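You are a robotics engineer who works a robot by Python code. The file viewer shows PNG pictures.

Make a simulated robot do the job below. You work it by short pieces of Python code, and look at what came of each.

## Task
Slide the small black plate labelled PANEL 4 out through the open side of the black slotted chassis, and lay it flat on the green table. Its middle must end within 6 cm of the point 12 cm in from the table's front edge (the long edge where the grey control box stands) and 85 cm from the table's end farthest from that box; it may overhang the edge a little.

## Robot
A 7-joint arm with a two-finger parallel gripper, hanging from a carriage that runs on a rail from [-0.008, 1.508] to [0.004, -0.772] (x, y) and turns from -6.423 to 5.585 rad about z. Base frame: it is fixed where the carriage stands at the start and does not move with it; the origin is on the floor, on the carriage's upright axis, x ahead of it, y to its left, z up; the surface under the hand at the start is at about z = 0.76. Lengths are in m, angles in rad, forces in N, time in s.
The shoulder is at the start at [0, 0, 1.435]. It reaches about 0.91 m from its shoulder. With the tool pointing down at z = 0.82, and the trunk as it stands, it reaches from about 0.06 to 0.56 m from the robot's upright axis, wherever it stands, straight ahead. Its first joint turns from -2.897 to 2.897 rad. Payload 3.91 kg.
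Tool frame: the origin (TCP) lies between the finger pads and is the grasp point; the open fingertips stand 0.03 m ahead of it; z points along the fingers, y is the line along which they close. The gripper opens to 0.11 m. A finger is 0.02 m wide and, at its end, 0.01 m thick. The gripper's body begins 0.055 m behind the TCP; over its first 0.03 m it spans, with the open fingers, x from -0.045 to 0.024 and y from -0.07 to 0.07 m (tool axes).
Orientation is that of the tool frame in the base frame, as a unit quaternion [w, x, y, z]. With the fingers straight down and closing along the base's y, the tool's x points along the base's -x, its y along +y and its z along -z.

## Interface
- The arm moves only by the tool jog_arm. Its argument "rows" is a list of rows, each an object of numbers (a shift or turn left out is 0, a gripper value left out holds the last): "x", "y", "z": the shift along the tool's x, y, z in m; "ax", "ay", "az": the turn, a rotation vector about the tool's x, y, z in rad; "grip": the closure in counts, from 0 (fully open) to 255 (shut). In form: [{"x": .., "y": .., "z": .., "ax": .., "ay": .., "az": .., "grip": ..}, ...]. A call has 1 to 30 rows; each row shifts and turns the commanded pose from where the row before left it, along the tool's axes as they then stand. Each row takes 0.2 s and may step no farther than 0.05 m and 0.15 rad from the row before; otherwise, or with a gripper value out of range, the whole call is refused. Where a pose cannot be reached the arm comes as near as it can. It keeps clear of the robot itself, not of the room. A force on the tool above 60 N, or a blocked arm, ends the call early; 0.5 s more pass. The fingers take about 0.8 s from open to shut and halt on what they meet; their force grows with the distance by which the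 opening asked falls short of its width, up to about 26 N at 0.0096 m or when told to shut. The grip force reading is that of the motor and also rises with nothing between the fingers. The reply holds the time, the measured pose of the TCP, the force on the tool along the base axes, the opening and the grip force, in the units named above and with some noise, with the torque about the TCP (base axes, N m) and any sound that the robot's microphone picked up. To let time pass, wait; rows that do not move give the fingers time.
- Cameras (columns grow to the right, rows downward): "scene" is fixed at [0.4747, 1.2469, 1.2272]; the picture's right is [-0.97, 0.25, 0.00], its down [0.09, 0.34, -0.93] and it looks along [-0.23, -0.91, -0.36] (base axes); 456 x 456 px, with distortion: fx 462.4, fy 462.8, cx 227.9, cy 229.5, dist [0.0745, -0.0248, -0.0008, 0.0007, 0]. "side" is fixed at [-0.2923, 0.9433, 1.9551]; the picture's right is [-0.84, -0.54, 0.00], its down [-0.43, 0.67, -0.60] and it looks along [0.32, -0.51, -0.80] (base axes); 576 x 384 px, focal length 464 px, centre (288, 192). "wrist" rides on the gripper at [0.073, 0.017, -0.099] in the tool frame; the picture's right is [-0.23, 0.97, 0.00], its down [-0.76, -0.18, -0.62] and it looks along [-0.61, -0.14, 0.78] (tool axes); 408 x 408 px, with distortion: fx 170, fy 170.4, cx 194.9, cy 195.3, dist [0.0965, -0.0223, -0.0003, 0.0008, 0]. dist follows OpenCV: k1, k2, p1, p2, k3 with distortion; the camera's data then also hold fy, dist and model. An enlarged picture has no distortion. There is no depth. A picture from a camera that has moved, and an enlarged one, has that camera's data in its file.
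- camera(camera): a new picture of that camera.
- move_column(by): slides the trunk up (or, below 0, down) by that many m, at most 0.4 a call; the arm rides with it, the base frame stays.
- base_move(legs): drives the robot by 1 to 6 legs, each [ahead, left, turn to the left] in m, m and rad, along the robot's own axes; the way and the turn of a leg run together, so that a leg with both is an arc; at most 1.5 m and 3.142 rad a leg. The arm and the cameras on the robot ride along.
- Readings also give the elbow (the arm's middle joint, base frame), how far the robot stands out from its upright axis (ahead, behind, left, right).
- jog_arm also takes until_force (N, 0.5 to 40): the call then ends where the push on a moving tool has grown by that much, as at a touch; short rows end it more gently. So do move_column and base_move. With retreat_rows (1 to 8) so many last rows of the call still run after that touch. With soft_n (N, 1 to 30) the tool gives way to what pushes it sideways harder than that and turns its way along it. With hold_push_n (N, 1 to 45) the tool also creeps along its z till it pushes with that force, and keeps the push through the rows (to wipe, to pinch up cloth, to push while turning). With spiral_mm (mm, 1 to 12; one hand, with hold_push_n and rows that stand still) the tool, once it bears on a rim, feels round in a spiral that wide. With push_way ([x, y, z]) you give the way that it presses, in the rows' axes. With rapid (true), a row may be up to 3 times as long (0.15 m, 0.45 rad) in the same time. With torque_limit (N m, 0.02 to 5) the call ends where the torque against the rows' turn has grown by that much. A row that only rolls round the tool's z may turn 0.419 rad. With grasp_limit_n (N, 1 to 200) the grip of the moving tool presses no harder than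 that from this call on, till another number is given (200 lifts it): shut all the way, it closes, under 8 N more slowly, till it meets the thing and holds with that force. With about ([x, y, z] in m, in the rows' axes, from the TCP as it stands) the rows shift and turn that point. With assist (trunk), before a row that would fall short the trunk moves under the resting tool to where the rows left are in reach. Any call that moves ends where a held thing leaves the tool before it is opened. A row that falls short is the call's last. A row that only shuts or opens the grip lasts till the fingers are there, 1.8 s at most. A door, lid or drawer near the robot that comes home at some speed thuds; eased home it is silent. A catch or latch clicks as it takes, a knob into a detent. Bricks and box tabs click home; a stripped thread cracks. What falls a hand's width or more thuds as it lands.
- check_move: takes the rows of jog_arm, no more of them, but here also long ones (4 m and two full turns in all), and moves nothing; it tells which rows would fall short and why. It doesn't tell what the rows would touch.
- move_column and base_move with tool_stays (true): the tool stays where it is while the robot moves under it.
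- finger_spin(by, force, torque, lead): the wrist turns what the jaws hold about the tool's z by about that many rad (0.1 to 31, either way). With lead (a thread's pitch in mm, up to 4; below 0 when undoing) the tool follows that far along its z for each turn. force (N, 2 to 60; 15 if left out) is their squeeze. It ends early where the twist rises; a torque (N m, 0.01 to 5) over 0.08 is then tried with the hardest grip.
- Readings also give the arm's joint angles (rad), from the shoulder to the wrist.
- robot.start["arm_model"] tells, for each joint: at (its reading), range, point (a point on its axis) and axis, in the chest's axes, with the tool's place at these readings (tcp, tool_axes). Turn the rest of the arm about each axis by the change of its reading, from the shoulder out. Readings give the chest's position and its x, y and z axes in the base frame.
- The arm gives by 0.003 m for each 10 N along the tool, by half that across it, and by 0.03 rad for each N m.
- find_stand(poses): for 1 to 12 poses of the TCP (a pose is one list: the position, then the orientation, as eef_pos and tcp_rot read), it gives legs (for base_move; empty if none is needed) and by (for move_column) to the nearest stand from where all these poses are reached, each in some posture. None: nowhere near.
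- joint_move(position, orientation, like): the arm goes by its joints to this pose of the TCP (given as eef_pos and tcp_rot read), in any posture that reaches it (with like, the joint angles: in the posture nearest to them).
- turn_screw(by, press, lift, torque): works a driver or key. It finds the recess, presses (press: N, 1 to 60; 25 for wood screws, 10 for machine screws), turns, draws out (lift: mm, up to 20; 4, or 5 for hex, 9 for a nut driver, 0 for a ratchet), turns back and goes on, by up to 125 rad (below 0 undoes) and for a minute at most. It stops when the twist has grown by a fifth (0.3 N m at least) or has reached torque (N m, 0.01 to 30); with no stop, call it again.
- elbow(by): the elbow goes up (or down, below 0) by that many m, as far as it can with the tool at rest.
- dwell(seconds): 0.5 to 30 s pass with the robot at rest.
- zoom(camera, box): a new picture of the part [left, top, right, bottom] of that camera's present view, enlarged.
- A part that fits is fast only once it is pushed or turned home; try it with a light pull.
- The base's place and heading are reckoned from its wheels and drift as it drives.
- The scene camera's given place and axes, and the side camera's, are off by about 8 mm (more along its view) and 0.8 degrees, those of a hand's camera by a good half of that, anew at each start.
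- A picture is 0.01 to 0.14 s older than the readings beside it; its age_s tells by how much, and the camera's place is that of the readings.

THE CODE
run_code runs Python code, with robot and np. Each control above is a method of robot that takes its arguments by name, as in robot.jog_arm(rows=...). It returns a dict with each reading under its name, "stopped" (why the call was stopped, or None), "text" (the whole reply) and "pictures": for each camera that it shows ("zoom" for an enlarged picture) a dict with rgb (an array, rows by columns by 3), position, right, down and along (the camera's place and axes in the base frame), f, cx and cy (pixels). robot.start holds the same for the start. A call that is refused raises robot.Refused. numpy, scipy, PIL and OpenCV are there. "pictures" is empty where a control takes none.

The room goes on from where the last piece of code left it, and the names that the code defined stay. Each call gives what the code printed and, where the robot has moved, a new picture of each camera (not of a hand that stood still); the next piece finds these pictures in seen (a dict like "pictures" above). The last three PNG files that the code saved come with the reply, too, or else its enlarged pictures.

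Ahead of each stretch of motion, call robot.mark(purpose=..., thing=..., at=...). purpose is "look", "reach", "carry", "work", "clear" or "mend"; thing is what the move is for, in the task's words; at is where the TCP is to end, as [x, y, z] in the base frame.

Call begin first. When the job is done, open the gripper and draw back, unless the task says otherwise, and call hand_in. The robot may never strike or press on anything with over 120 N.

Request:
begin()

```text
The code runs in /workdir/runs/start0.
t: 0.0
eef_pos: [0.2239, 0.3484, 0.9861]
tcp_rot: [0.0, 0.001, 1.0, 0.001]
force: [1.2, 0.6, 0.7]
moment: [-0.01, 0.0, -0.02]
width: 0.1102
gripper_force: 0.0
joint angles: [-0.78, 0.134, -0.244, 1.854, 0.035, -1.983, 1.037]
elbow: [0.0544, 0.0644, 1.0867]
trunk travel left (down, up): [-0.357, 0.223]
robot x, y, heading: [-0.0002, -0.0007, -0.001]
stands out: [0.321, 0.1, 0.419, 0.1]
chest position: [-0.0006, 0.0009, 1.4343]
chest axes: [[1.0, 0.0, 0.0], [0.0, 1.0, 0.0], [0.0, 0.0, 1.0]]
at 0 s; pictures: scene, wrist, side
```

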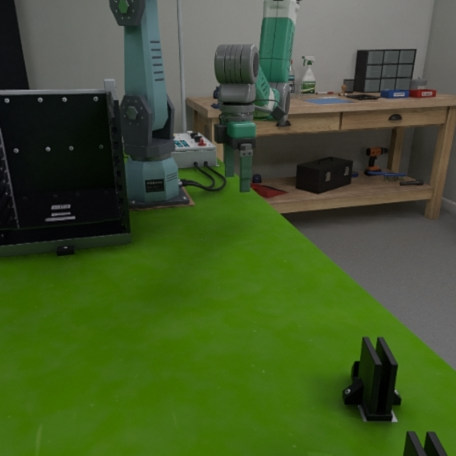

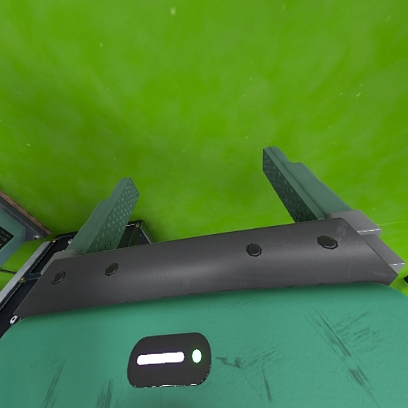

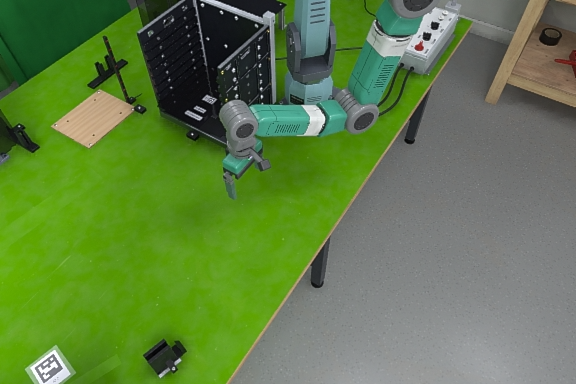

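```python
import json
from PIL import Image
print({k:(v if k!='pictures' else None) for k,v in robot.start.items()})
for k,p in robot.start['pictures'].items():
    print(k,{a:b for a,b in p.items() if a!='rgb'})
z1=robot.zoom(camera='scene',box=[0,80,180,260])
z2=robot.zoom(camera='side',box=[120,0,290,160])
z3=robot.zoom(camera='side',box=[170,80,240,145])
print(z1['text'])
```

```text
{'stopped': None, 'text': 't: 0.0\neef_pos: [0.2239, 0.3484, 0.9861]\ntcp_rot: [0.0, 0.001, 1.0, 0.001]\nforce: [1.2, 0.6, 0.7]\nmoment: [-0.01, 0.0, -0.02]\nwidth: 0.1102\ngripper_force: 0.0\njoint angles: [-0.78, 0.134, -0.244, 1.854, 0.035, -1.983, 1.037]\nelbow: [0.0544, 0.0644, 1.0867]\ntrunk travel left (down, up): [-0.357, 0.223]\nrobot x, y, heading: [-0.0002, -0.0007, -0.001]\nstands out: [0.321, 0.1, 0.419, 0.1]\nchest position: [-0.0006, 0.0009, 1.4343]\nchest axes: [[1.0, 0.0, 0.0], [0.0, 1.0, 0.0], [0.0, 0.0, 1.0]]', 't': 0.0, 'eef_pos': [0.2239, 0.3484, 0.9861], 'tcp_rot': [0.0, 0.001, 1.0, 0.001], 'force': [1.2, 0.6, 0.7], 'moment': [-0.01, 0.0, -0.02], 'width': 0.1102, 'gripper_force': 0.0, 'joint angles': [-0.78, 0.134, -0.244, 1.854, 0.035, -1.983, 1.037], 'elbow': [0.0544, 0.0644, 1.0867], 'trunk travel left (down, up)': [-0.357, 0.223], 'robot x, y, heading': [-0.0002, -0.0007, -0.001], 'stands out': [0.321, 0.1, 0.419, 0.1], 'chest position': [-0.0006, 0.0009, 1.4343], 'chest axes': [[1.0, 0.0, 0.0], [0.0, 1.0, 0.0], [0.0, 0.0, 1.0]], 'pictures': None, 'arm_model': {'at': [-0.78051, 0.13422, -0.24365, 1.85302, 0.03508, -1.98322, 1.03638], 'range': [[-2.86234, 2.86234], [-1.15192, 2.16421], [-2.56563, 2.56563], [0.03491, 2.56563], [-2.86234, 2.86234], [-2.00713, 2.00713], [-3.00197, 3.00197]], 'point': [[0.0, 0.0, 0.1028], [0.0, 0.0, 0.0], [0.0101, 0.01, -0.1057], [0.0531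, 0.0653, -0.3475], [0.1133, 0.1645, -0.3377], [0.2226, 0.3491, -0.2439], [0.2226, 0.3491, -0.3139]], 'axis': [[0.0, 0.0, -1.0], [0.7037, -0.7105, 0.0], [0.0951, 0.0942, -0.991], [0.8528, -0.5212, 0.0323], [0.4667, 0.7884, 0.4007], [0.8605, -0.5095, 0.0002], [0.0001, -0.0002, -1.0]], 'slides': [False, False, False, False, False, False, False], 'tcp': [0.2226, 0.3491, -0.4489], 'tool_axes': [[-1.0, 0.0002, -0.0001], [0.0002, 1.0, -0.0002], [0.0001, -0.0002, -1.0]]}}
scene {'position': array([0.4747, 1.2469, 1.2272]), 'right': array([-0.9694,  0.2456,  0.    ]), 'down': array([ 0.0874,  0.345 , -0.9345]), 'along': array([-0.2295, -0.9059, -0.3559]), 'f': 462.4, 'cx': 227.9, 'cy': 229.5, 'fy': 462.8, 'dist': array([ 0.0745, -0.0248, -0.0008,  0.0007,  0.    ]), 'model': 'radial', 'age_s': 0.098}
wrist {'position': array([0.1485, 0.3659, 1.0844]), 'right': array([2.277e-01, 9.737e-01, 2.000e-04]), 'down': array([ 0.7608, -0.178 ,  0.6241]), 'along': array([ 0.6078, -0.142 , -0.7814]), 'f': 170.0, 'cx': 194.9, 'cy': 195.3, 'fy': 170.4, 'dist': array([ 0.0965, -0.0223, -0.0003,  0.0008,  0.    ]), 'model': 'radial', 'age_s': 0.046}
side {'position': array([-0.2923,  0.9433,  1.9551]), 'right': array([-0.8416, -0.54  ,  0.    ]), 'down': array([-0.4318,  0.673 , -0.6005]), 'along': array([ 0.3243, -0.5054, -0.7997]), 'f': 464.3, 'cx': 288.0, 'cy': 192.0, 'age_s': 0.083}
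2.55 times; it has an f, cx and cy of its own
at 0 s; pictures: 002_zoom.png, 003_zoom.png, 004_zoom.png
```

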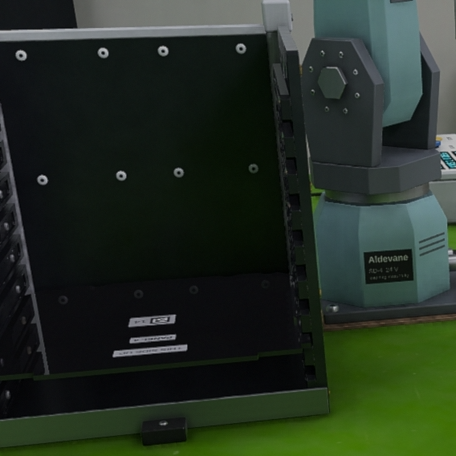

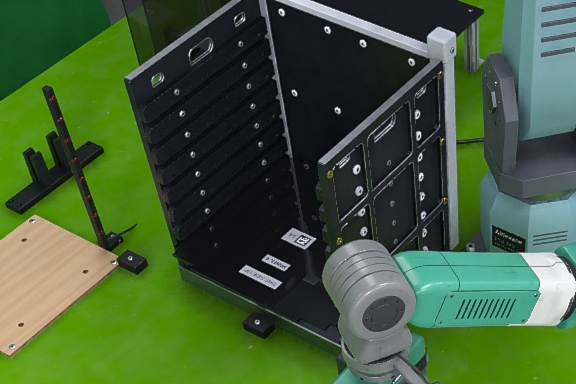

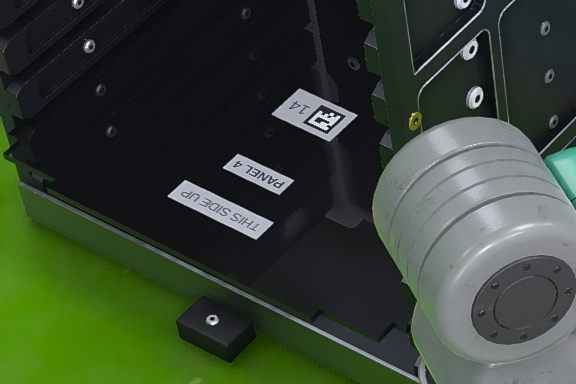

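```python
import cv2
from scipy.spatial.transform import Rotation as Rot
def zoom(cam,box,name=None,gamma=0.6,scale=2):
    r=robot.zoom(camera=cam,box=box); p=r['pictures']['zoom']
    if name: save(p,name,gamma,scale)
    return p
def save(p,name,gamma=0.6,scale=2):
    im=(255*(p['rgb']/255.)**gamma).astype(np.uint8)
    im=cv2.resize(im,None,fx=scale,fy=scale,interpolation=cv2.INTER_CUBIC)
    Image.fromarray(im).save(name)
def ray(p,u,v):
    fy=p.get('fy',p['f'])
    if 'dist' in p and p['dist'] is not None:
        K=np.array([[p['f'],0,p['cx']],[0,fy,p['cy']],[0,0,1.]])
        x,y=cv2.undistortPoints(np.array([[[u,v]]],float),K,np.array(p['dist'],float))[0,0]
    else:
        x,y=(u-p['cx'])/p['f'],(v-p['cy'])/fy
    d=np.array(p['along'])+x*np.array(p['right'])+y*np.array(p['down'])
    return np.array(p['position']),d/np.linalg.norm(d)
def onz(p,u,v,z):
    o,d=ray(p,u,v); return o+d*(z-o[2])/d[2]
def tri(*obs):
    A=np.zeros((3,3));b=np.zeros(3);R=[]
    for p,u,v in obs:
        o,d=ray(p,u,v);M=np.eye(3)-np.outer(d,d);A+=M;b+=M@o;R.append((o,M))
    x=np.linalg.solve(A,b)
    return x,[float(np.linalg.norm(M@(x-o))) for o,M in R]
def proj(p,X):
    X=np.atleast_2d(np.array(X,float))-p['position']
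    c=np.stack([X@p['right'],X@p['down'],X@p['along']],1)
    K=np.array([[p['f'],0,p['cx']],[0,p.get('fy',p['f']),p['cy']],[0,0,1.]])
    d=np.array(p['dist'],float) if p.get('dist') is not None else np.zeros(5)
    return cv2.projectPoints(c,np.zeros(3),np.zeros(3),K,d)[0][:,0]
np.set_printoptions(precision=4,suppress=True)
sA=zoom('scene',[60,185,140,265],'a.png')
sB=zoom('scene',[0,185,80,265],'b.png')
dA=zoom('side',[150,85,246,149],'c.png')
for p in (sA,sB,dA): print({a:b for a,b in p.items() if a!='rgb'},p['rgb'].shape)
```

```text
{'position': array([0.4747, 1.2469, 1.2272]), 'right': array([-0.9694,  0.2456,  0.    ]), 'down': array([ 0.0874,  0.345 , -0.9345]), 'along': array([-0.2295, -0.9059, -0.3559]), 'f': 2645.8, 'cx': 954.9, 'cy': 253.2, 'age_s': 0.098} (456, 456, 3)
{'position': array([0.4747, 1.2469, 1.2272]), 'right': array([-0.9694,  0.2456,  0.    ]), 'down': array([ 0.0874,  0.345 , -0.9345]), 'along': array([-0.2295, -0.9059, -0.3559]), 'f': 2656.4, 'cx': 1294.5, 'cy': 253.3, 'age_s': 0.098} (456, 456, 3)
{'position': array([-0.2923,  0.9433,  1.9551]), 'right': array([-0.8416, -0.54  ,  0.    ]), 'down': array([-0.4318,  0.673 , -0.6005]), 'along': array([ 0.3243, -0.5054, -0.7997]), 'f': 2785.7, 'cx': 828.0, 'cy': 642.0, 'age_s': 0.083} (384, 576, 3)
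at 0 s; pictures: a.png, b.png, c.png
```

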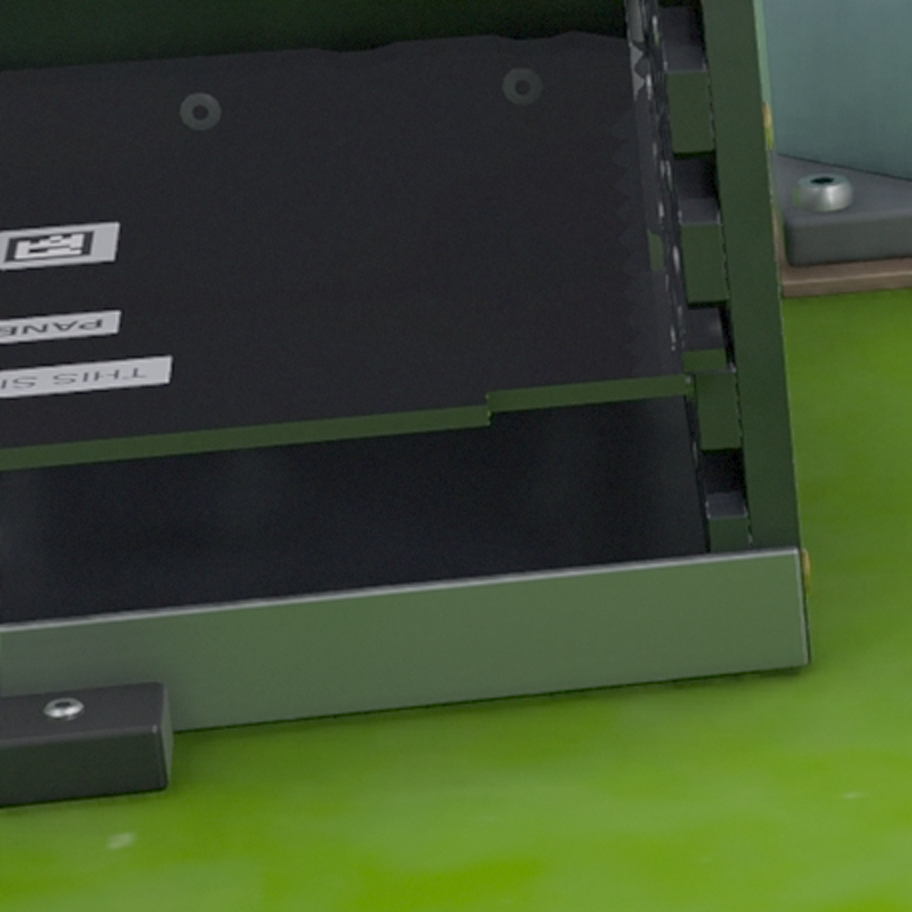

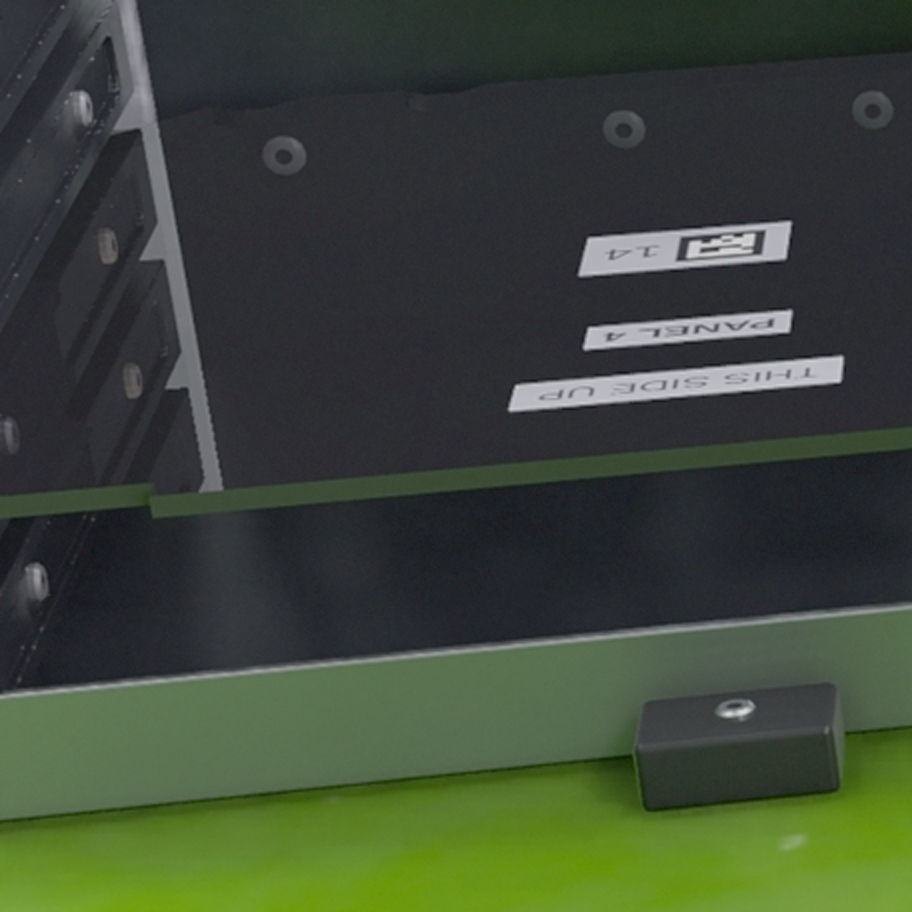

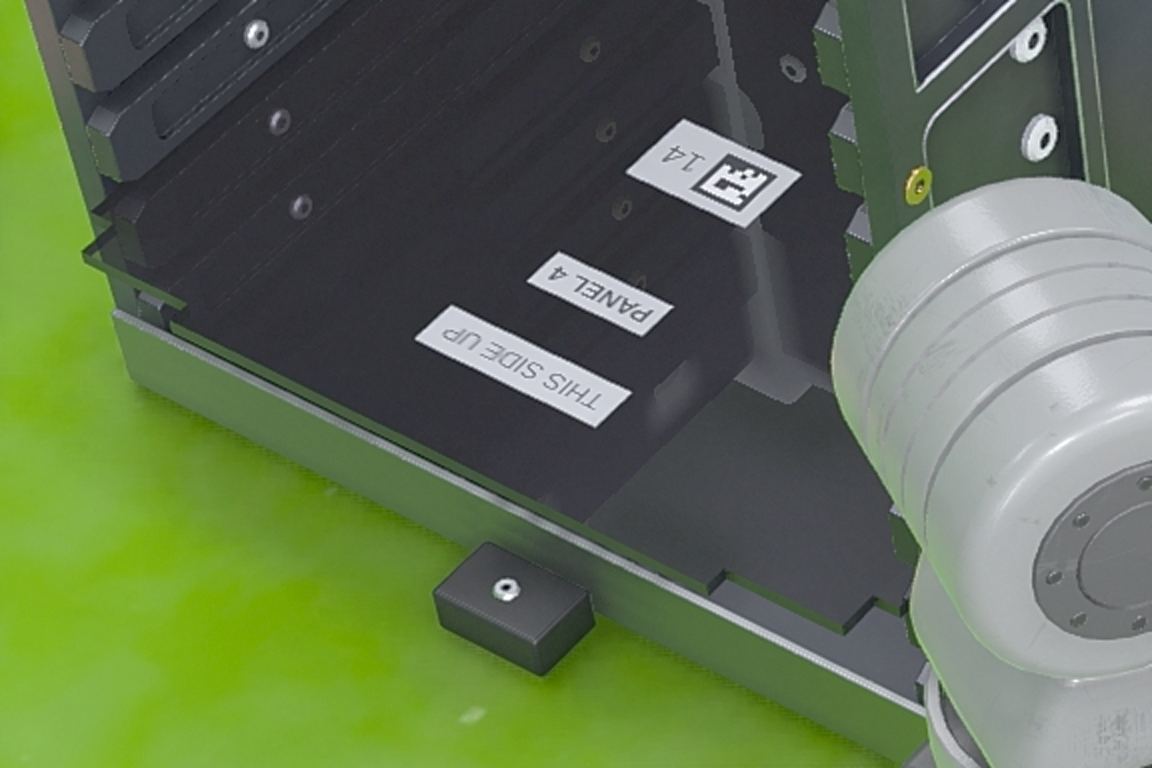

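```python
def h(U,V,s=2): return ((U+.5)/s-.5,(V+.5)/s-.5)
pairs={'tsu_bl':((452,305),sB,(514,384)),'tsu_fl':((415,339),sB,(508,412)),'tsu_fr':((596,427),sB,(842,384)),'tsu_br':((632,393),sB,(844,355)),
'14bl':((684,120),sB,(587,237)),'14fl':((626,172),sB,(578,277)),'14fr':((745,228),sB,(789,261)),'14br':((802,174),sB,(792,221)),
'screw':((506,588),sB,(735,707)),'tabR':((708,589),sA,(488,406)),'tabL':((171,321),sB,(152,498)),'cornR':((843,628),sA,(688,375)),
'blk_fr_bot':((541,675),sB,(838,791)),'blk_fl_bot':((440,623),sB,(646,810))}
for k,(a,p,b) in pairs.items():
    print(k,*tri((dA,*h(*a)),(p,*h(*b))))
S0=robot.start['pictures']['scene'];D0=robot.start['pictures']['side'];W0=robot.start['pictures']['wrist']
save(D0,'a.png',0.8,2);save(S0,'b.png',0.7,2);save(W0,'c.png',0.7,2)
```

```text
tsu_bl [0.6333 0.1392 0.8576] [0.004022224868467259, 0.004022224868467363]
tsu_fl [0.6331 0.1555 0.8573] [0.003763747013499105, 0.0037637470134992642]
tsu_fr [0.5678 0.1551 0.8574] [0.003987760447068449, 0.003987760447068293]
tsu_br [0.5677 0.1394 0.8582] [0.004392881738685008, 0.0043928817386851855]
14bl [0.6273 0.0423 0.8582] [0.004689511882055338, 0.0046895118820555175]
14fl [0.6272 0.0689 0.8576] [0.0041994278844706846, 0.0041994278844704695]
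14fr [0.5831 0.069  0.8578] [0.004158455689637505, 0.0041584556896377255]
14br [0.5835 0.0422 0.8585] [0.004667593127710633, 0.004667593127710798]
screw [0.5947 0.1769 0.7968] [0.0037387759071908343, 0.0037387759071907424]
tabR [0.5032 0.1867 0.8574] [0.00472101955615933, 0.004721019556159188]
tabL [0.6962 0.1871 0.8564] [0.0031919875043136293, 0.003191987504313818]
cornR [0.4628 0.1788 0.858 ] [0.004673244701791599, 0.004673244701791717]
blk_fr_bot [0.5759 0.1877 0.7807] [0.003460956041256187, 0.0034609560412562582]
blk_fl_bot [0.6136 0.1877 0.7807] [0.003307316926824663, 0.0033073169268247617]
at 0 s; pictures: a.png, b.png, c.png
```

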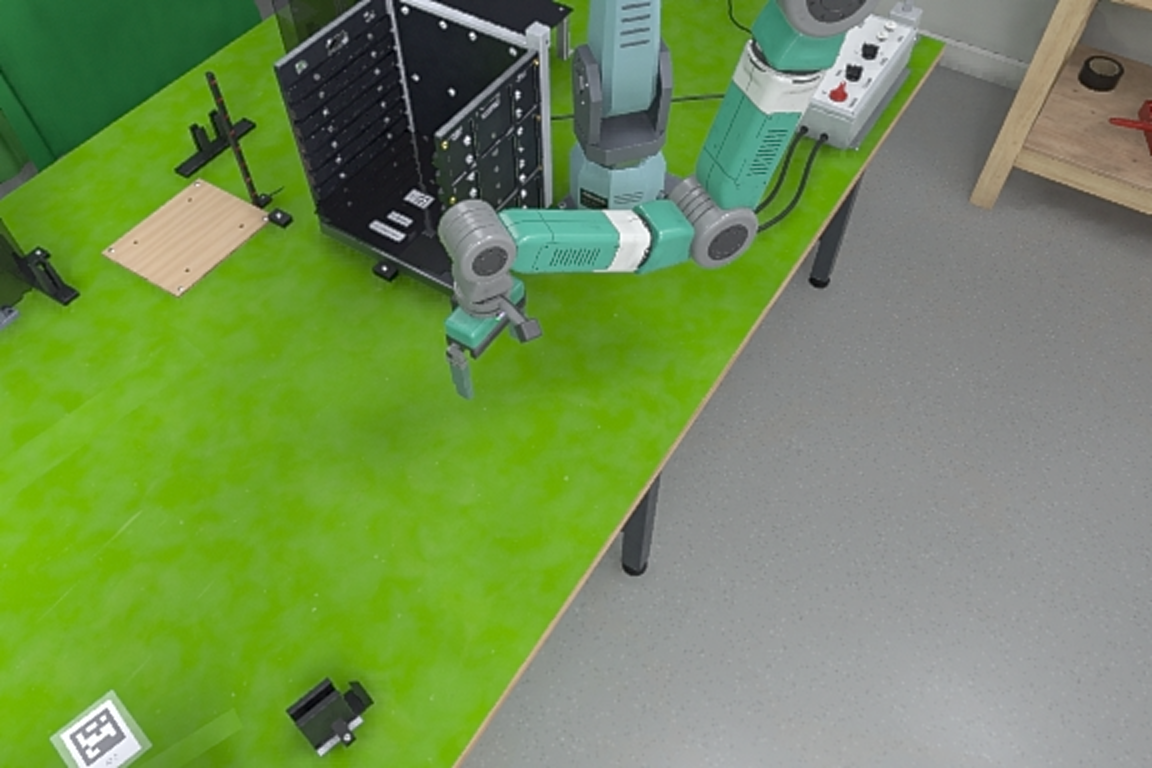

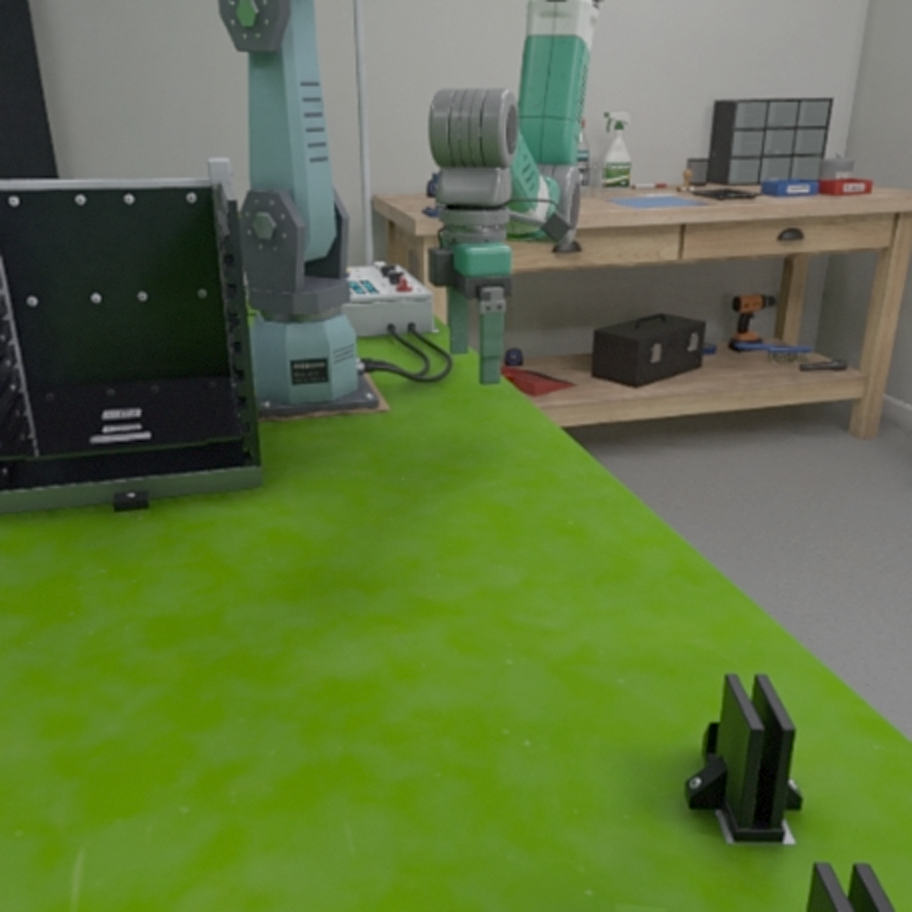

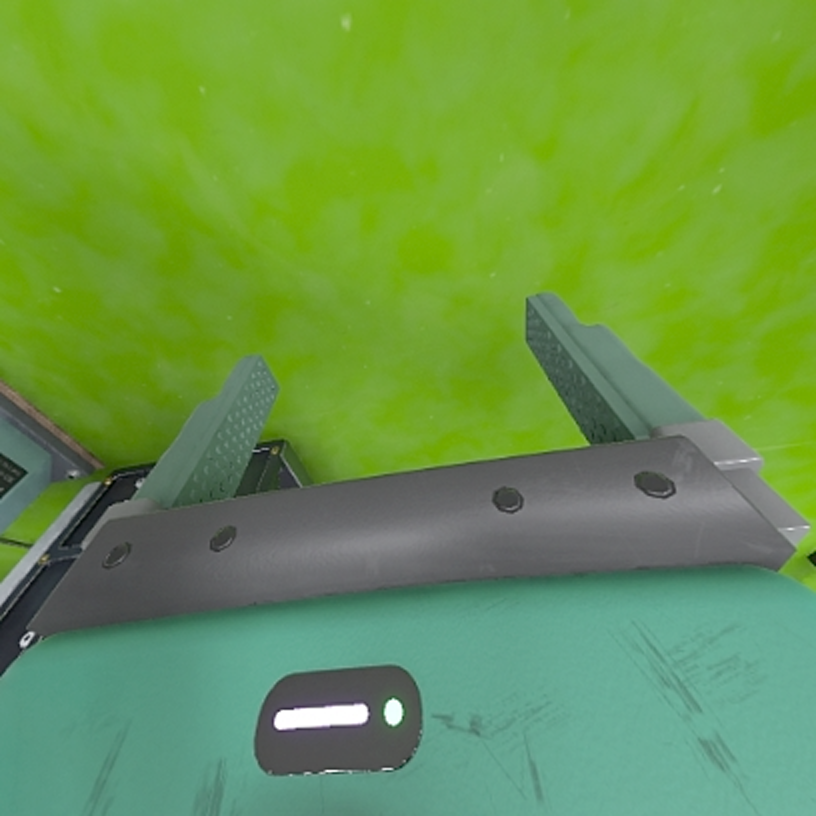

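```python
sF=zoom('scene',[200,125,276,201],'a.png',0.8)
dF=zoom('side',[195,140,291,204],'b.png',0.8)
tcp=np.array(robot.start['eef_pos'])
def R_of(q): return Rot.from_quat([q[1],q[2],q[3],q[0]]).as_matrix()
def q_of(R):
    q=Rot.from_matrix(R).as_quat(); return [float(q[3]),float(q[0]),float(q[1]),float(q[2])]
R0=R_of(robot.start['tcp_rot'])
for sy in (1,-1):
  for sx in (1,-1):
    for t in (0.055,0.065):
        X=tcp+R0@np.array([sx*.01,sy*t,.03]); print(sx,sy,t,X,proj(sF,X)*2+.5,proj(dF,X)*2+.5)
wA=zoom('wrist',[0,170,170,340],'c.png',0.7)
```

```text
1 1 0.055 [0.214  0.4035 0.9562] [[610.5068 886.5721]] [[509.6603 705.2407]]
1 1 0.065 [0.214  0.4135 0.9562] [[628.1082 903.8734]] [[482.6431 735.9444]]
-1 1 0.055 [0.234  0.4034 0.9562] [[494.1424 895.2802]] [[437.4505 665.9683]]
-1 1 0.065 [0.234  0.4134 0.9562] [[510.6681 912.7556]] [[410.2799 696.3498]]
1 -1 0.055 [0.2138 0.2935 0.956 ] [[437.5504 716.5646]] [[792.8676 383.3897]]
1 -1 0.065 [0.2138 0.2835 0.956 ] [[423.49   702.7439]] [[817.4072 355.5017]]
-1 -1 0.055 [0.2338 0.2934 0.956 ] [[331.8432 723.6548]] [[722.3368 347.4157]]
-1 -1 0.065 [0.2338 0.2834 0.956 ] [[318.6561 709.71  ]] [[747.028  319.8067]]
at 0 s; pictures: a.png, b.png, c.png
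```

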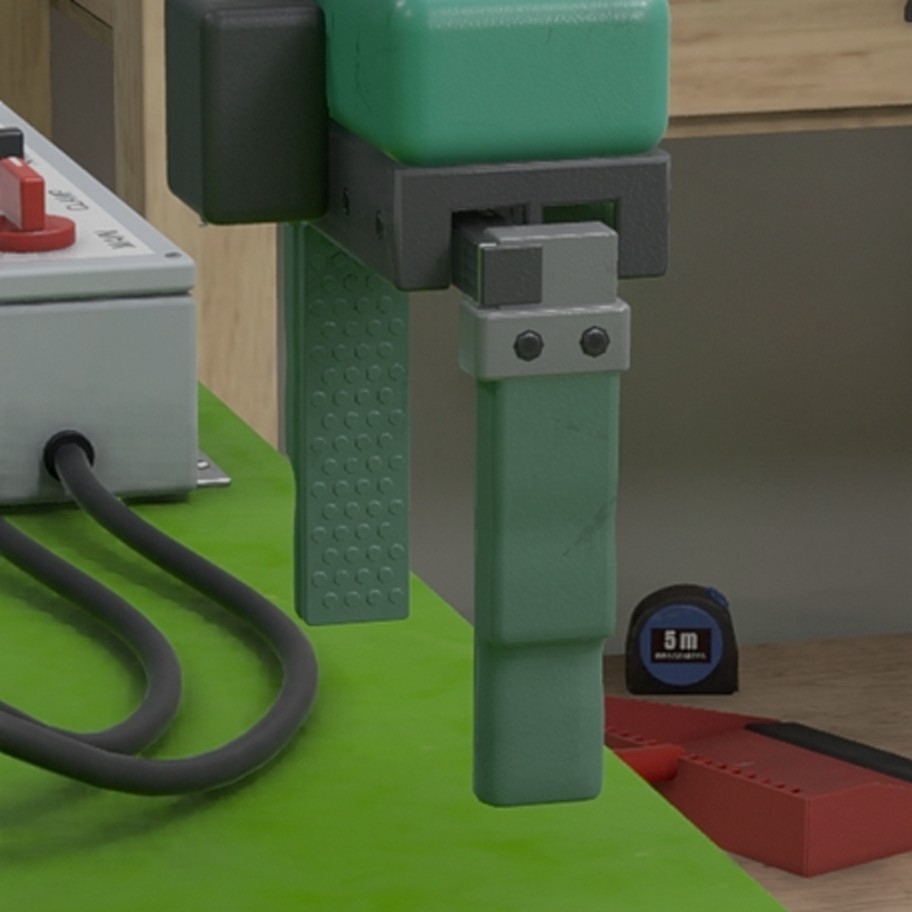

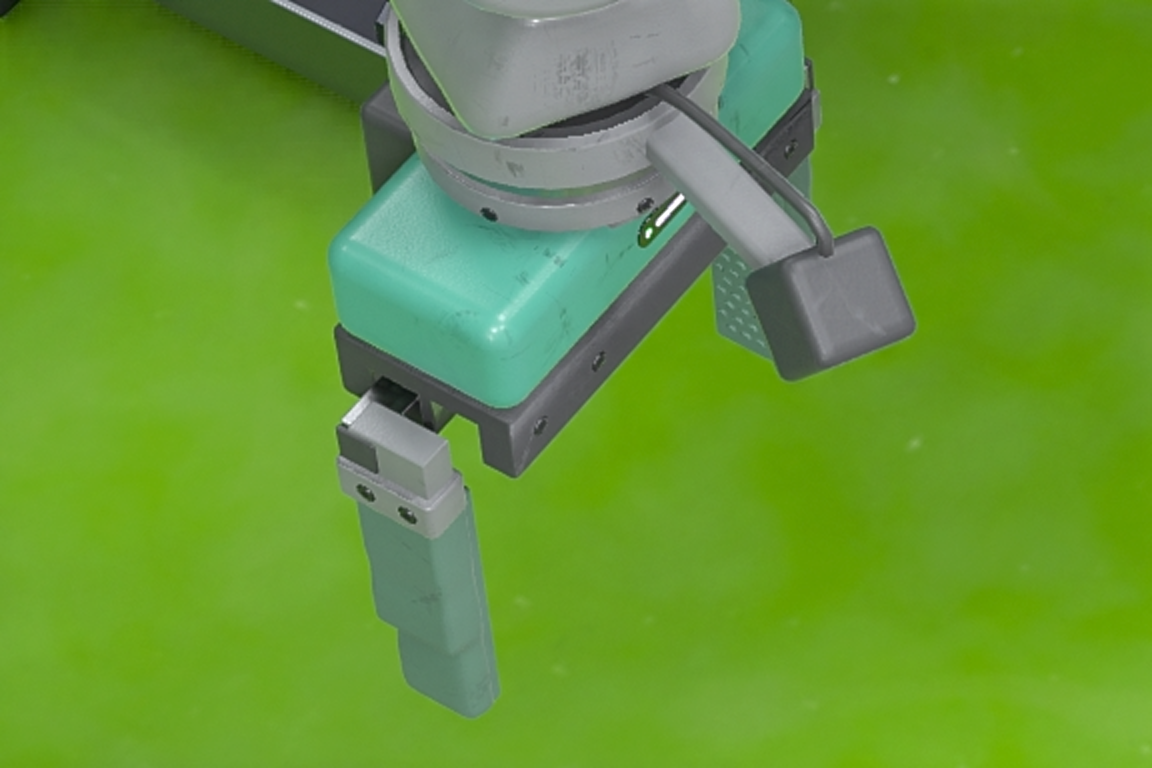

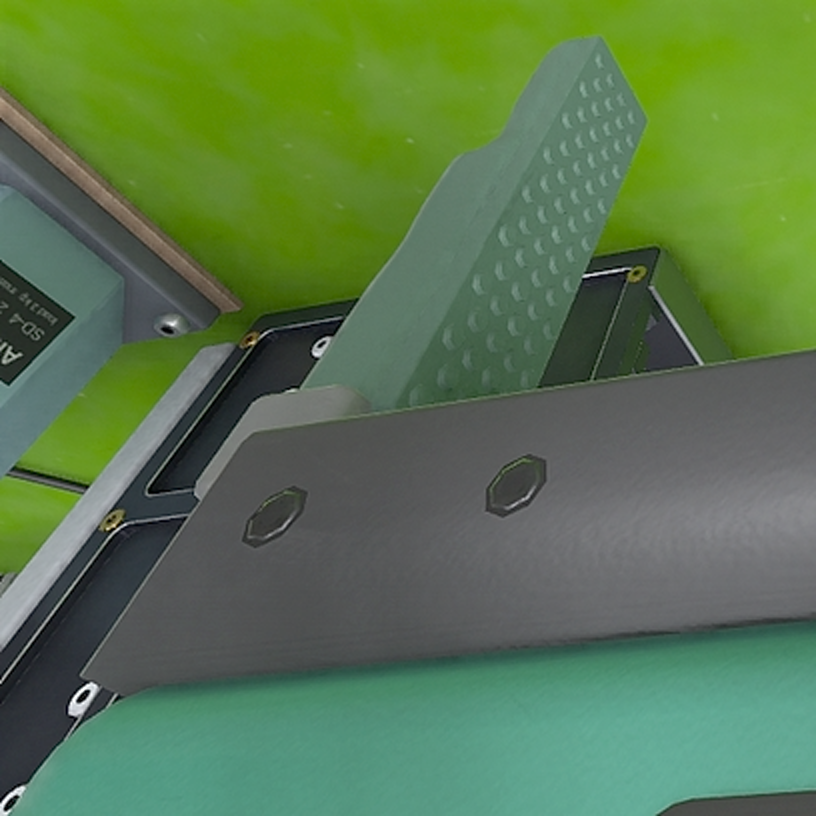

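```python
sH=zoom('scene',[325,330,420,425],'a.png',0.6)
dH=zoom('side',[116,320,212,384],'b.png',0.6)
dC=zoom('side',[385,0,505,80],'c.png',0.8)
```

```text
at 0 s; pictures: a.png, b.png, c.png
```

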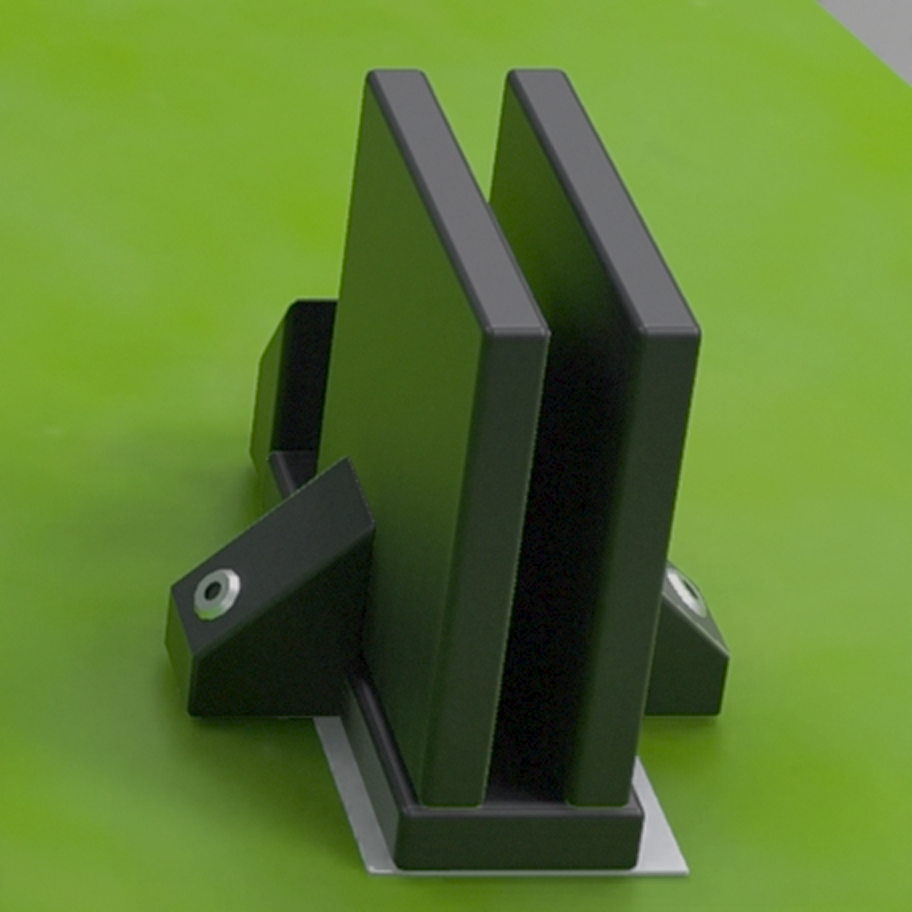

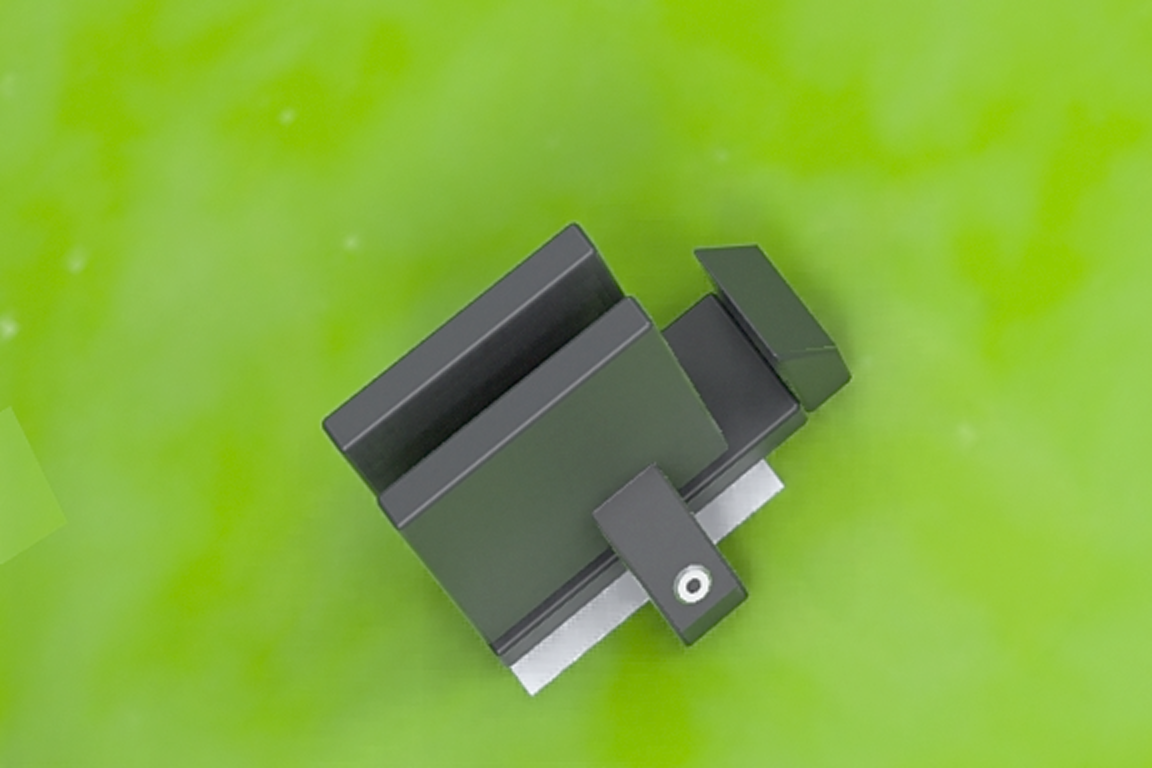

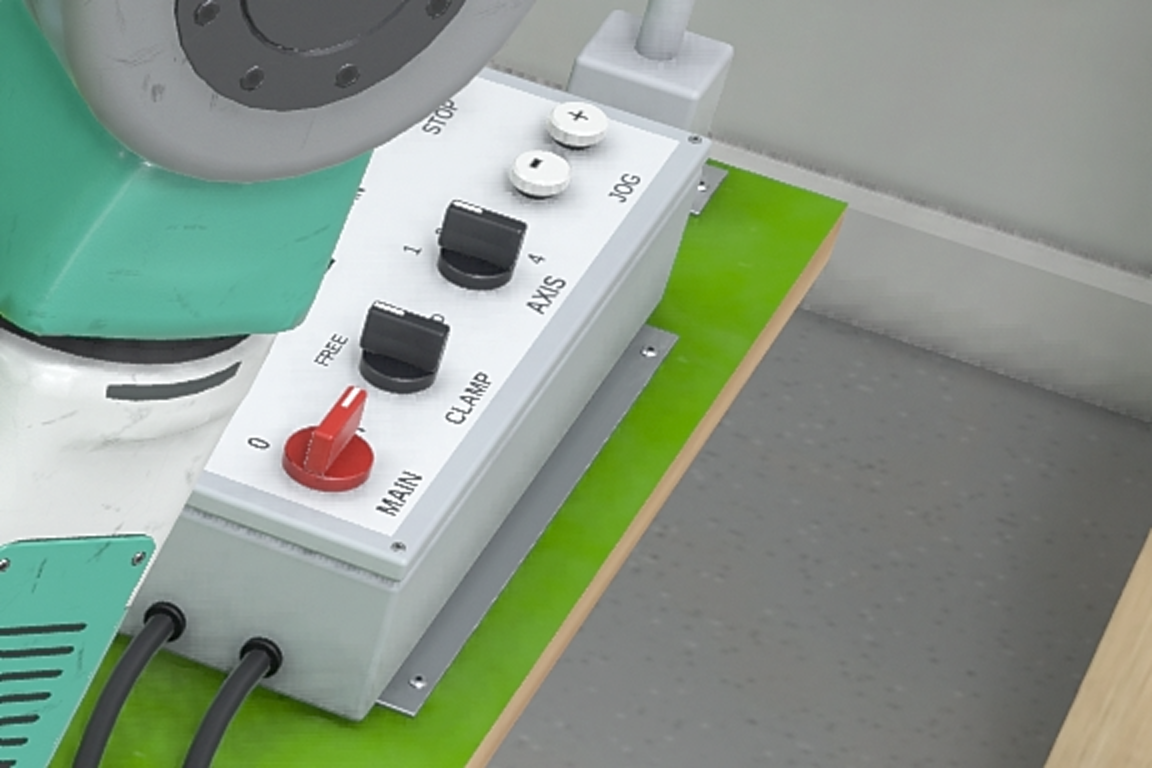

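```python
sC=zoom('scene',[160,115,240,195],'a.png',0.7)
sT=zoom('scene',[0,60,130,190],'b.png',0.6)
dT=zoom('side',[170,0,290,80],'c.png',0.7)
```

```text
at 0 s; pictures: a.png, b.png, c.png
```

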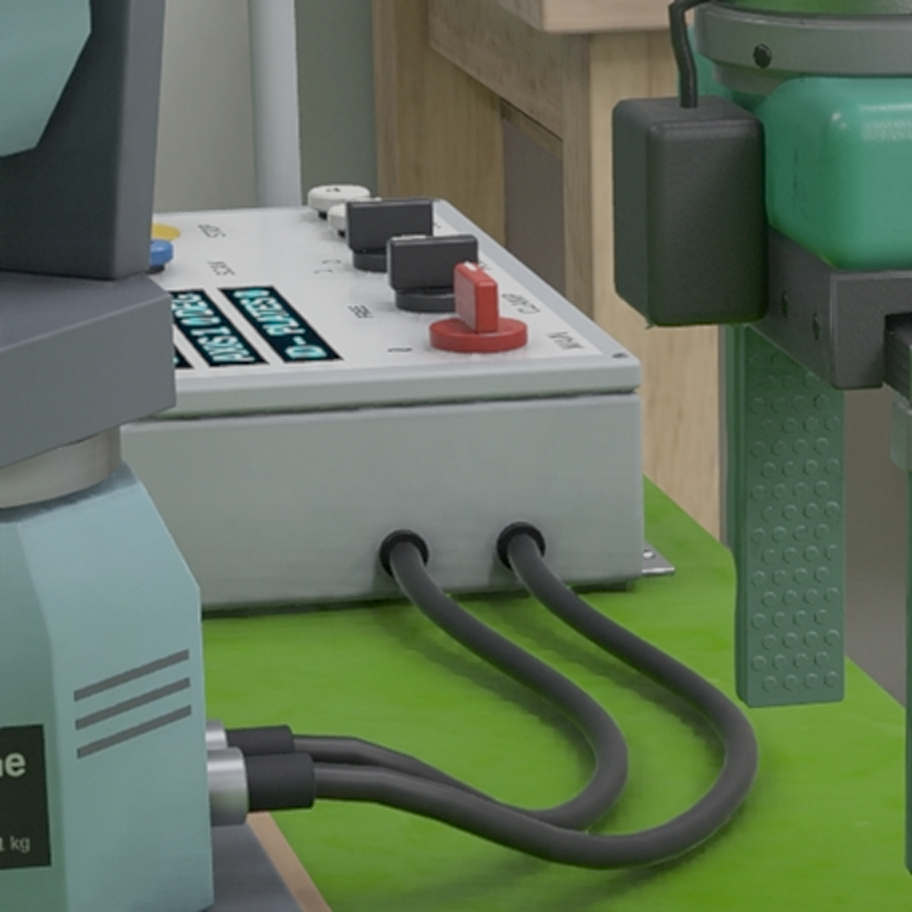

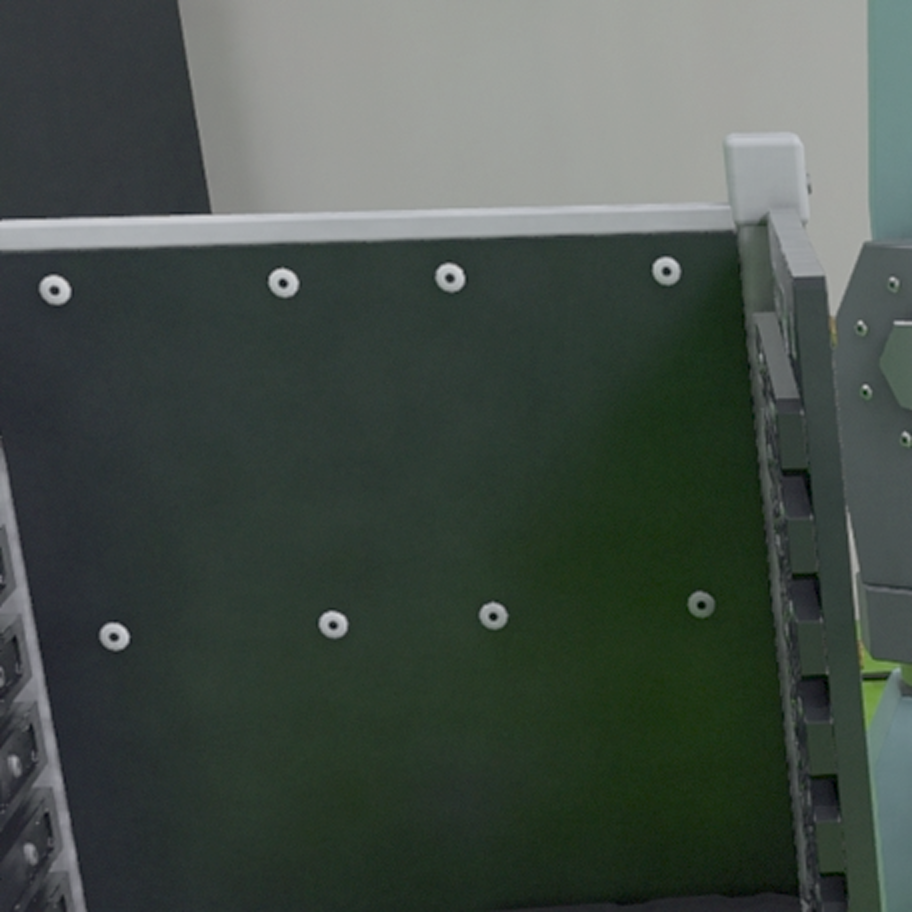

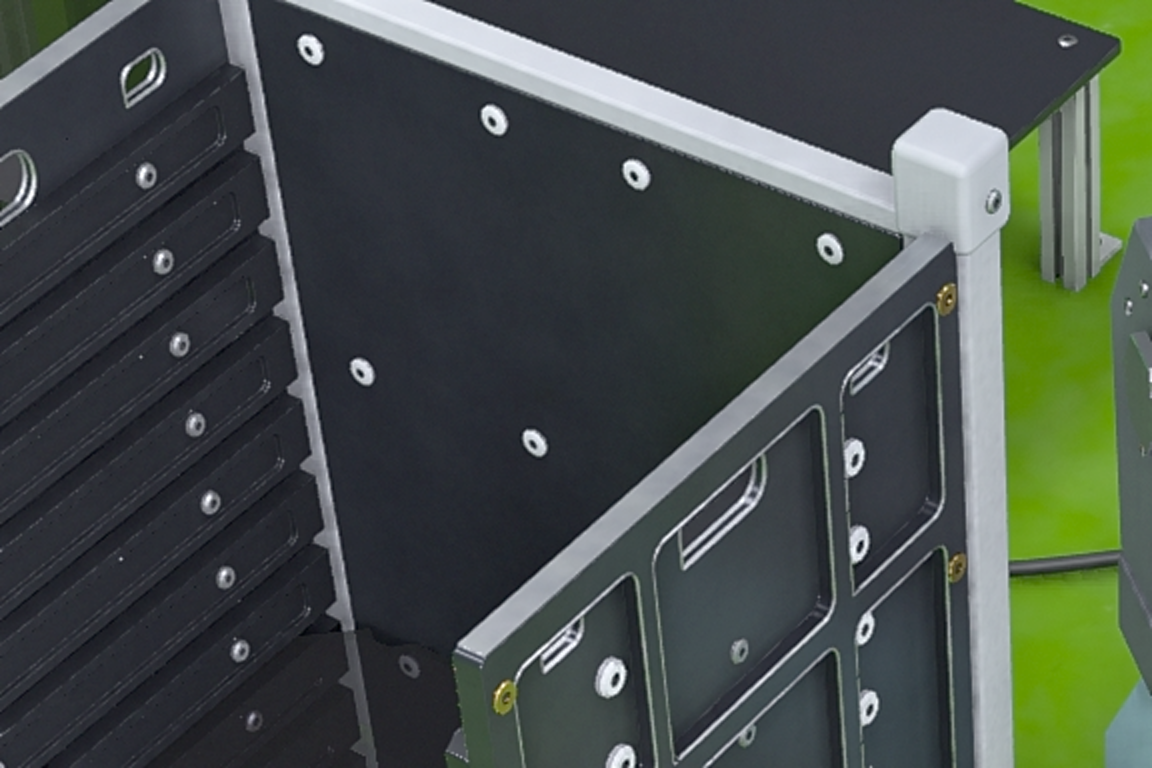

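```python
from scipy.optimize import least_squares
T={}
for k,(a,p,b) in pairs.items(): T[k]=[('side',dA,*h(*a)),('scene',p,*h(*b))]
def add(k,pd,a,ps,b): T[k]=[('side',pd,*h(*a)),('scene',ps,*h(*b))]
add('b1',dT,(310,49),sT,(54,290));add('b2',dT,(493,119),sT,(283,283));add('b3',dT,(636,174),sT,(450,277));add('b4',dT,(829,248),sT,(666,271))
add('b5',dT,(361,371),sT,(114,636));add('b6',dT,(534,442),sT,(333,624))
add('boxscrew',dC,(398,546),sC,(618,355));add('flange',dC,(414,714),sC,(674,571))
add('tape',dH,(532,695),sH,(690,874));add('h1',dH,(323,423),sH,(485,333));add('h2',dH,(399,527),sH,(699,331));add('h3',dH,(575,223),sH,(368,71));add('h4',dH,(652,322),sH,(564,71))
known=[('scene',sF,*h(409,619),tcp+R0@[.01,-.055,.03]),('scene',sF,*h(304,626),tcp+R0@[-.01,-.055,.03]),
('scene',sF,*h(546,803),tcp+R0@[0,.065,.03]),('side',dF,*h(501,694),tcp+R0@[.01,.055,.03]),('side',dF,*h(717,334),tcp+R0@[-.01,-.055,.03]),('side',dF,*h(438,702),tcp+R0@[0,.065,.03])]
def corr(p,c):
    q=dict(p);R=Rot.from_rotvec(c[3:6]).as_matrix()
    q['position']=np.array(p['position'])+c[:3]
    for k in('right','down','along'): q[k]=R@np.array(p[k])
    return q
keys=list(T)
X0=np.array([tri(*[o[1:] for o in T[k]])[0] for k in keys])
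def res(v):
    C={'scene':v[:6],'side':v[6:12]};X=v[14:].reshape(-1,3);r=[]
    for c in C.values(): r+=list(c[:3]/.008)+list(c[3:]/.012)
    for k,x in zip(keys,X):
        for cam,p,u,w in T[k]: r+=list((proj(corr(p,C[cam]),x)[0]-[u,w])/p['f']/0.0004)
        if k in('blk_fr_bot','blk_fl_bot','tape','flange'): r.append((x[2]-v[12]-(.001 if k=='flange' else 0))/.001)
        if k[:2] in('ts','14') or k in('tabR','tabL','cornR'): r.append((x[2]-v[13])/.001)
    for cam,p,u,w,x in known: r+=list((proj(corr(p,C[cam]),x)[0]-[u,w])/p['f']/0.001)
    r.append((v[12]-.76)/.005)
    return np.array(r)
s=least_squares(res,np.r_[np.zeros(12),.76,.84,X0.ravel()])
C={'scene':s.x[:6],'side':s.x[6:12]};print(C,s.x[12:14],s.cost)
for k,x in zip(keys,s.x[14:].reshape(-1,3)): print(k,x)
zt,zp=s.x[12:14]
cs=lambda p:corr(p,C['scene']);cd=lambda p:corr(p,C['side'])
print('table corner',onz(cd(dC),*h(847,204),zt))
for U,V in[(452,766),(617,531),(735,354)]: print('edge',onz(cd(D0),*h(U,V),zt))
for U,V in[(910,738),(560,427)]: print('edge s',onz(cs(S0),*h(U,V),zt))
print('edge sH',onz(cs(sH),*h(818,0),zt))
for U,V in[(0,199),(270,15)]: print('back edge',onz(cd(D0),*h(U,V),zt))
for U,V in[(83,251),(113,224),(92,212),(186,304),(874,597),(903,607)]: print('plate',onz(cd(dA),*h(U,V),zp))
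for U,V in[(20,68),(300,48),(480,35),(575,31)]: print('plate back',onz(cs(sA),*h(U,V),zp))
def ony(p,u,v,y):
    o,d=ray(p,u,v); return o+d*(y-o[1])/d[1]
yt=s.x[14:].reshape(-1,3)[keys.index('tabR')][1]
print('thick',ony(cs(sA),*h(486,406),yt),ony(cs(sA),*h(486,425),yt))
b=onz(cs(sA),*h(808,664),zt);print('base corner',b,ony(cs(sA),*h(798,549),b[1]))
```

```text
{'scene': array([ 0.0022,  0.0062, -0.0049,  0.0099, -0.0063, -0.0064]), 'side': array([ 0.0028, -0.0032, -0.0014,  0.002 ,  0.0044,  0.0009])} [0.7622 0.8406] 6.4411128668182736
tsu_bl [0.6354 0.1342 0.8408]
tsu_fl [0.6351 0.1506 0.8406]
tsu_fr [0.5692 0.1502 0.8404]
tsu_br [0.5693 0.1342 0.841 ]
14bl [0.6289 0.0366 0.8409]
14fl [0.6288 0.0636 0.8405]
14fr [0.5843 0.0637 0.8405]
14br [0.5849 0.0365 0.8409]
screw [0.597  0.1718 0.7788]
tabR [0.5044 0.1819 0.8404]
tabL [0.6987 0.1827 0.8402]
cornR [0.4636 0.1738 0.8406]
blk_fr_bot [0.5781 0.1826 0.7622]
blk_fl_bot [0.6161 0.1825 0.7624]
b1 [ 0.7136 -0.0986  1.0887]
b2 [ 0.6341 -0.099   1.0889]
b3 [ 0.5743 -0.0994  1.0891]
b4 [ 0.4953 -0.0997  1.0891]
b5 [ 0.7132 -0.0983  0.9601]
b6 [ 0.6338 -0.0989  0.9602]
boxscrew [ 0.0586 -0.5799  0.8463]
flange [ 0.0359 -0.594   0.7632]
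tape [0.1431 0.8431 0.7622]
h1 [0.1798 0.8337 0.852 ]
h2 [0.1532 0.8407 0.8523]
h3 [0.1648 0.7776 0.8522]
h4 [0.1382 0.7846 0.8523]
table corner [ 0.0092 -1.0419  0.7622]
edge [0.0007 0.7648 0.7622]
edge [-0.0026  0.3807  0.7622]
edge [ 0.0028 -0.0013  0.7622]
edge s [-0.0026  0.7692  0.7622]
edge s [0.0021 0.0344 0.7622]
edge sH [-0.0005  0.6629  0.7622]
back edge [1.3298 0.4138 0.7622]
back edge [ 1.3372 -0.3099  0.7622]
plate [0.7389 0.1749 0.8406]
plate [0.7393 0.1617 0.8406]
plate [0.7479 0.1612 0.8406]
plate [0.6992 0.1754 0.8406]
plate [0.4634 0.1601 0.8406]
plate [0.4545 0.1588 0.8406]
plate back [ 0.6158 -0.0997  0.8406]
plate back [ 0.5482 -0.0994  0.8406]
plate back [ 0.5039 -0.0994  0.8406]
plate back [ 0.4804 -0.0967  0.8406]
thick [0.505  0.1819 0.8406] [0.5054 0.1819 0.8364]
base corner [0.4434 0.1499 0.7622] [0.4434 0.1499 0.7896]
at 0 s; pictures: none, as the robot has not moved
```

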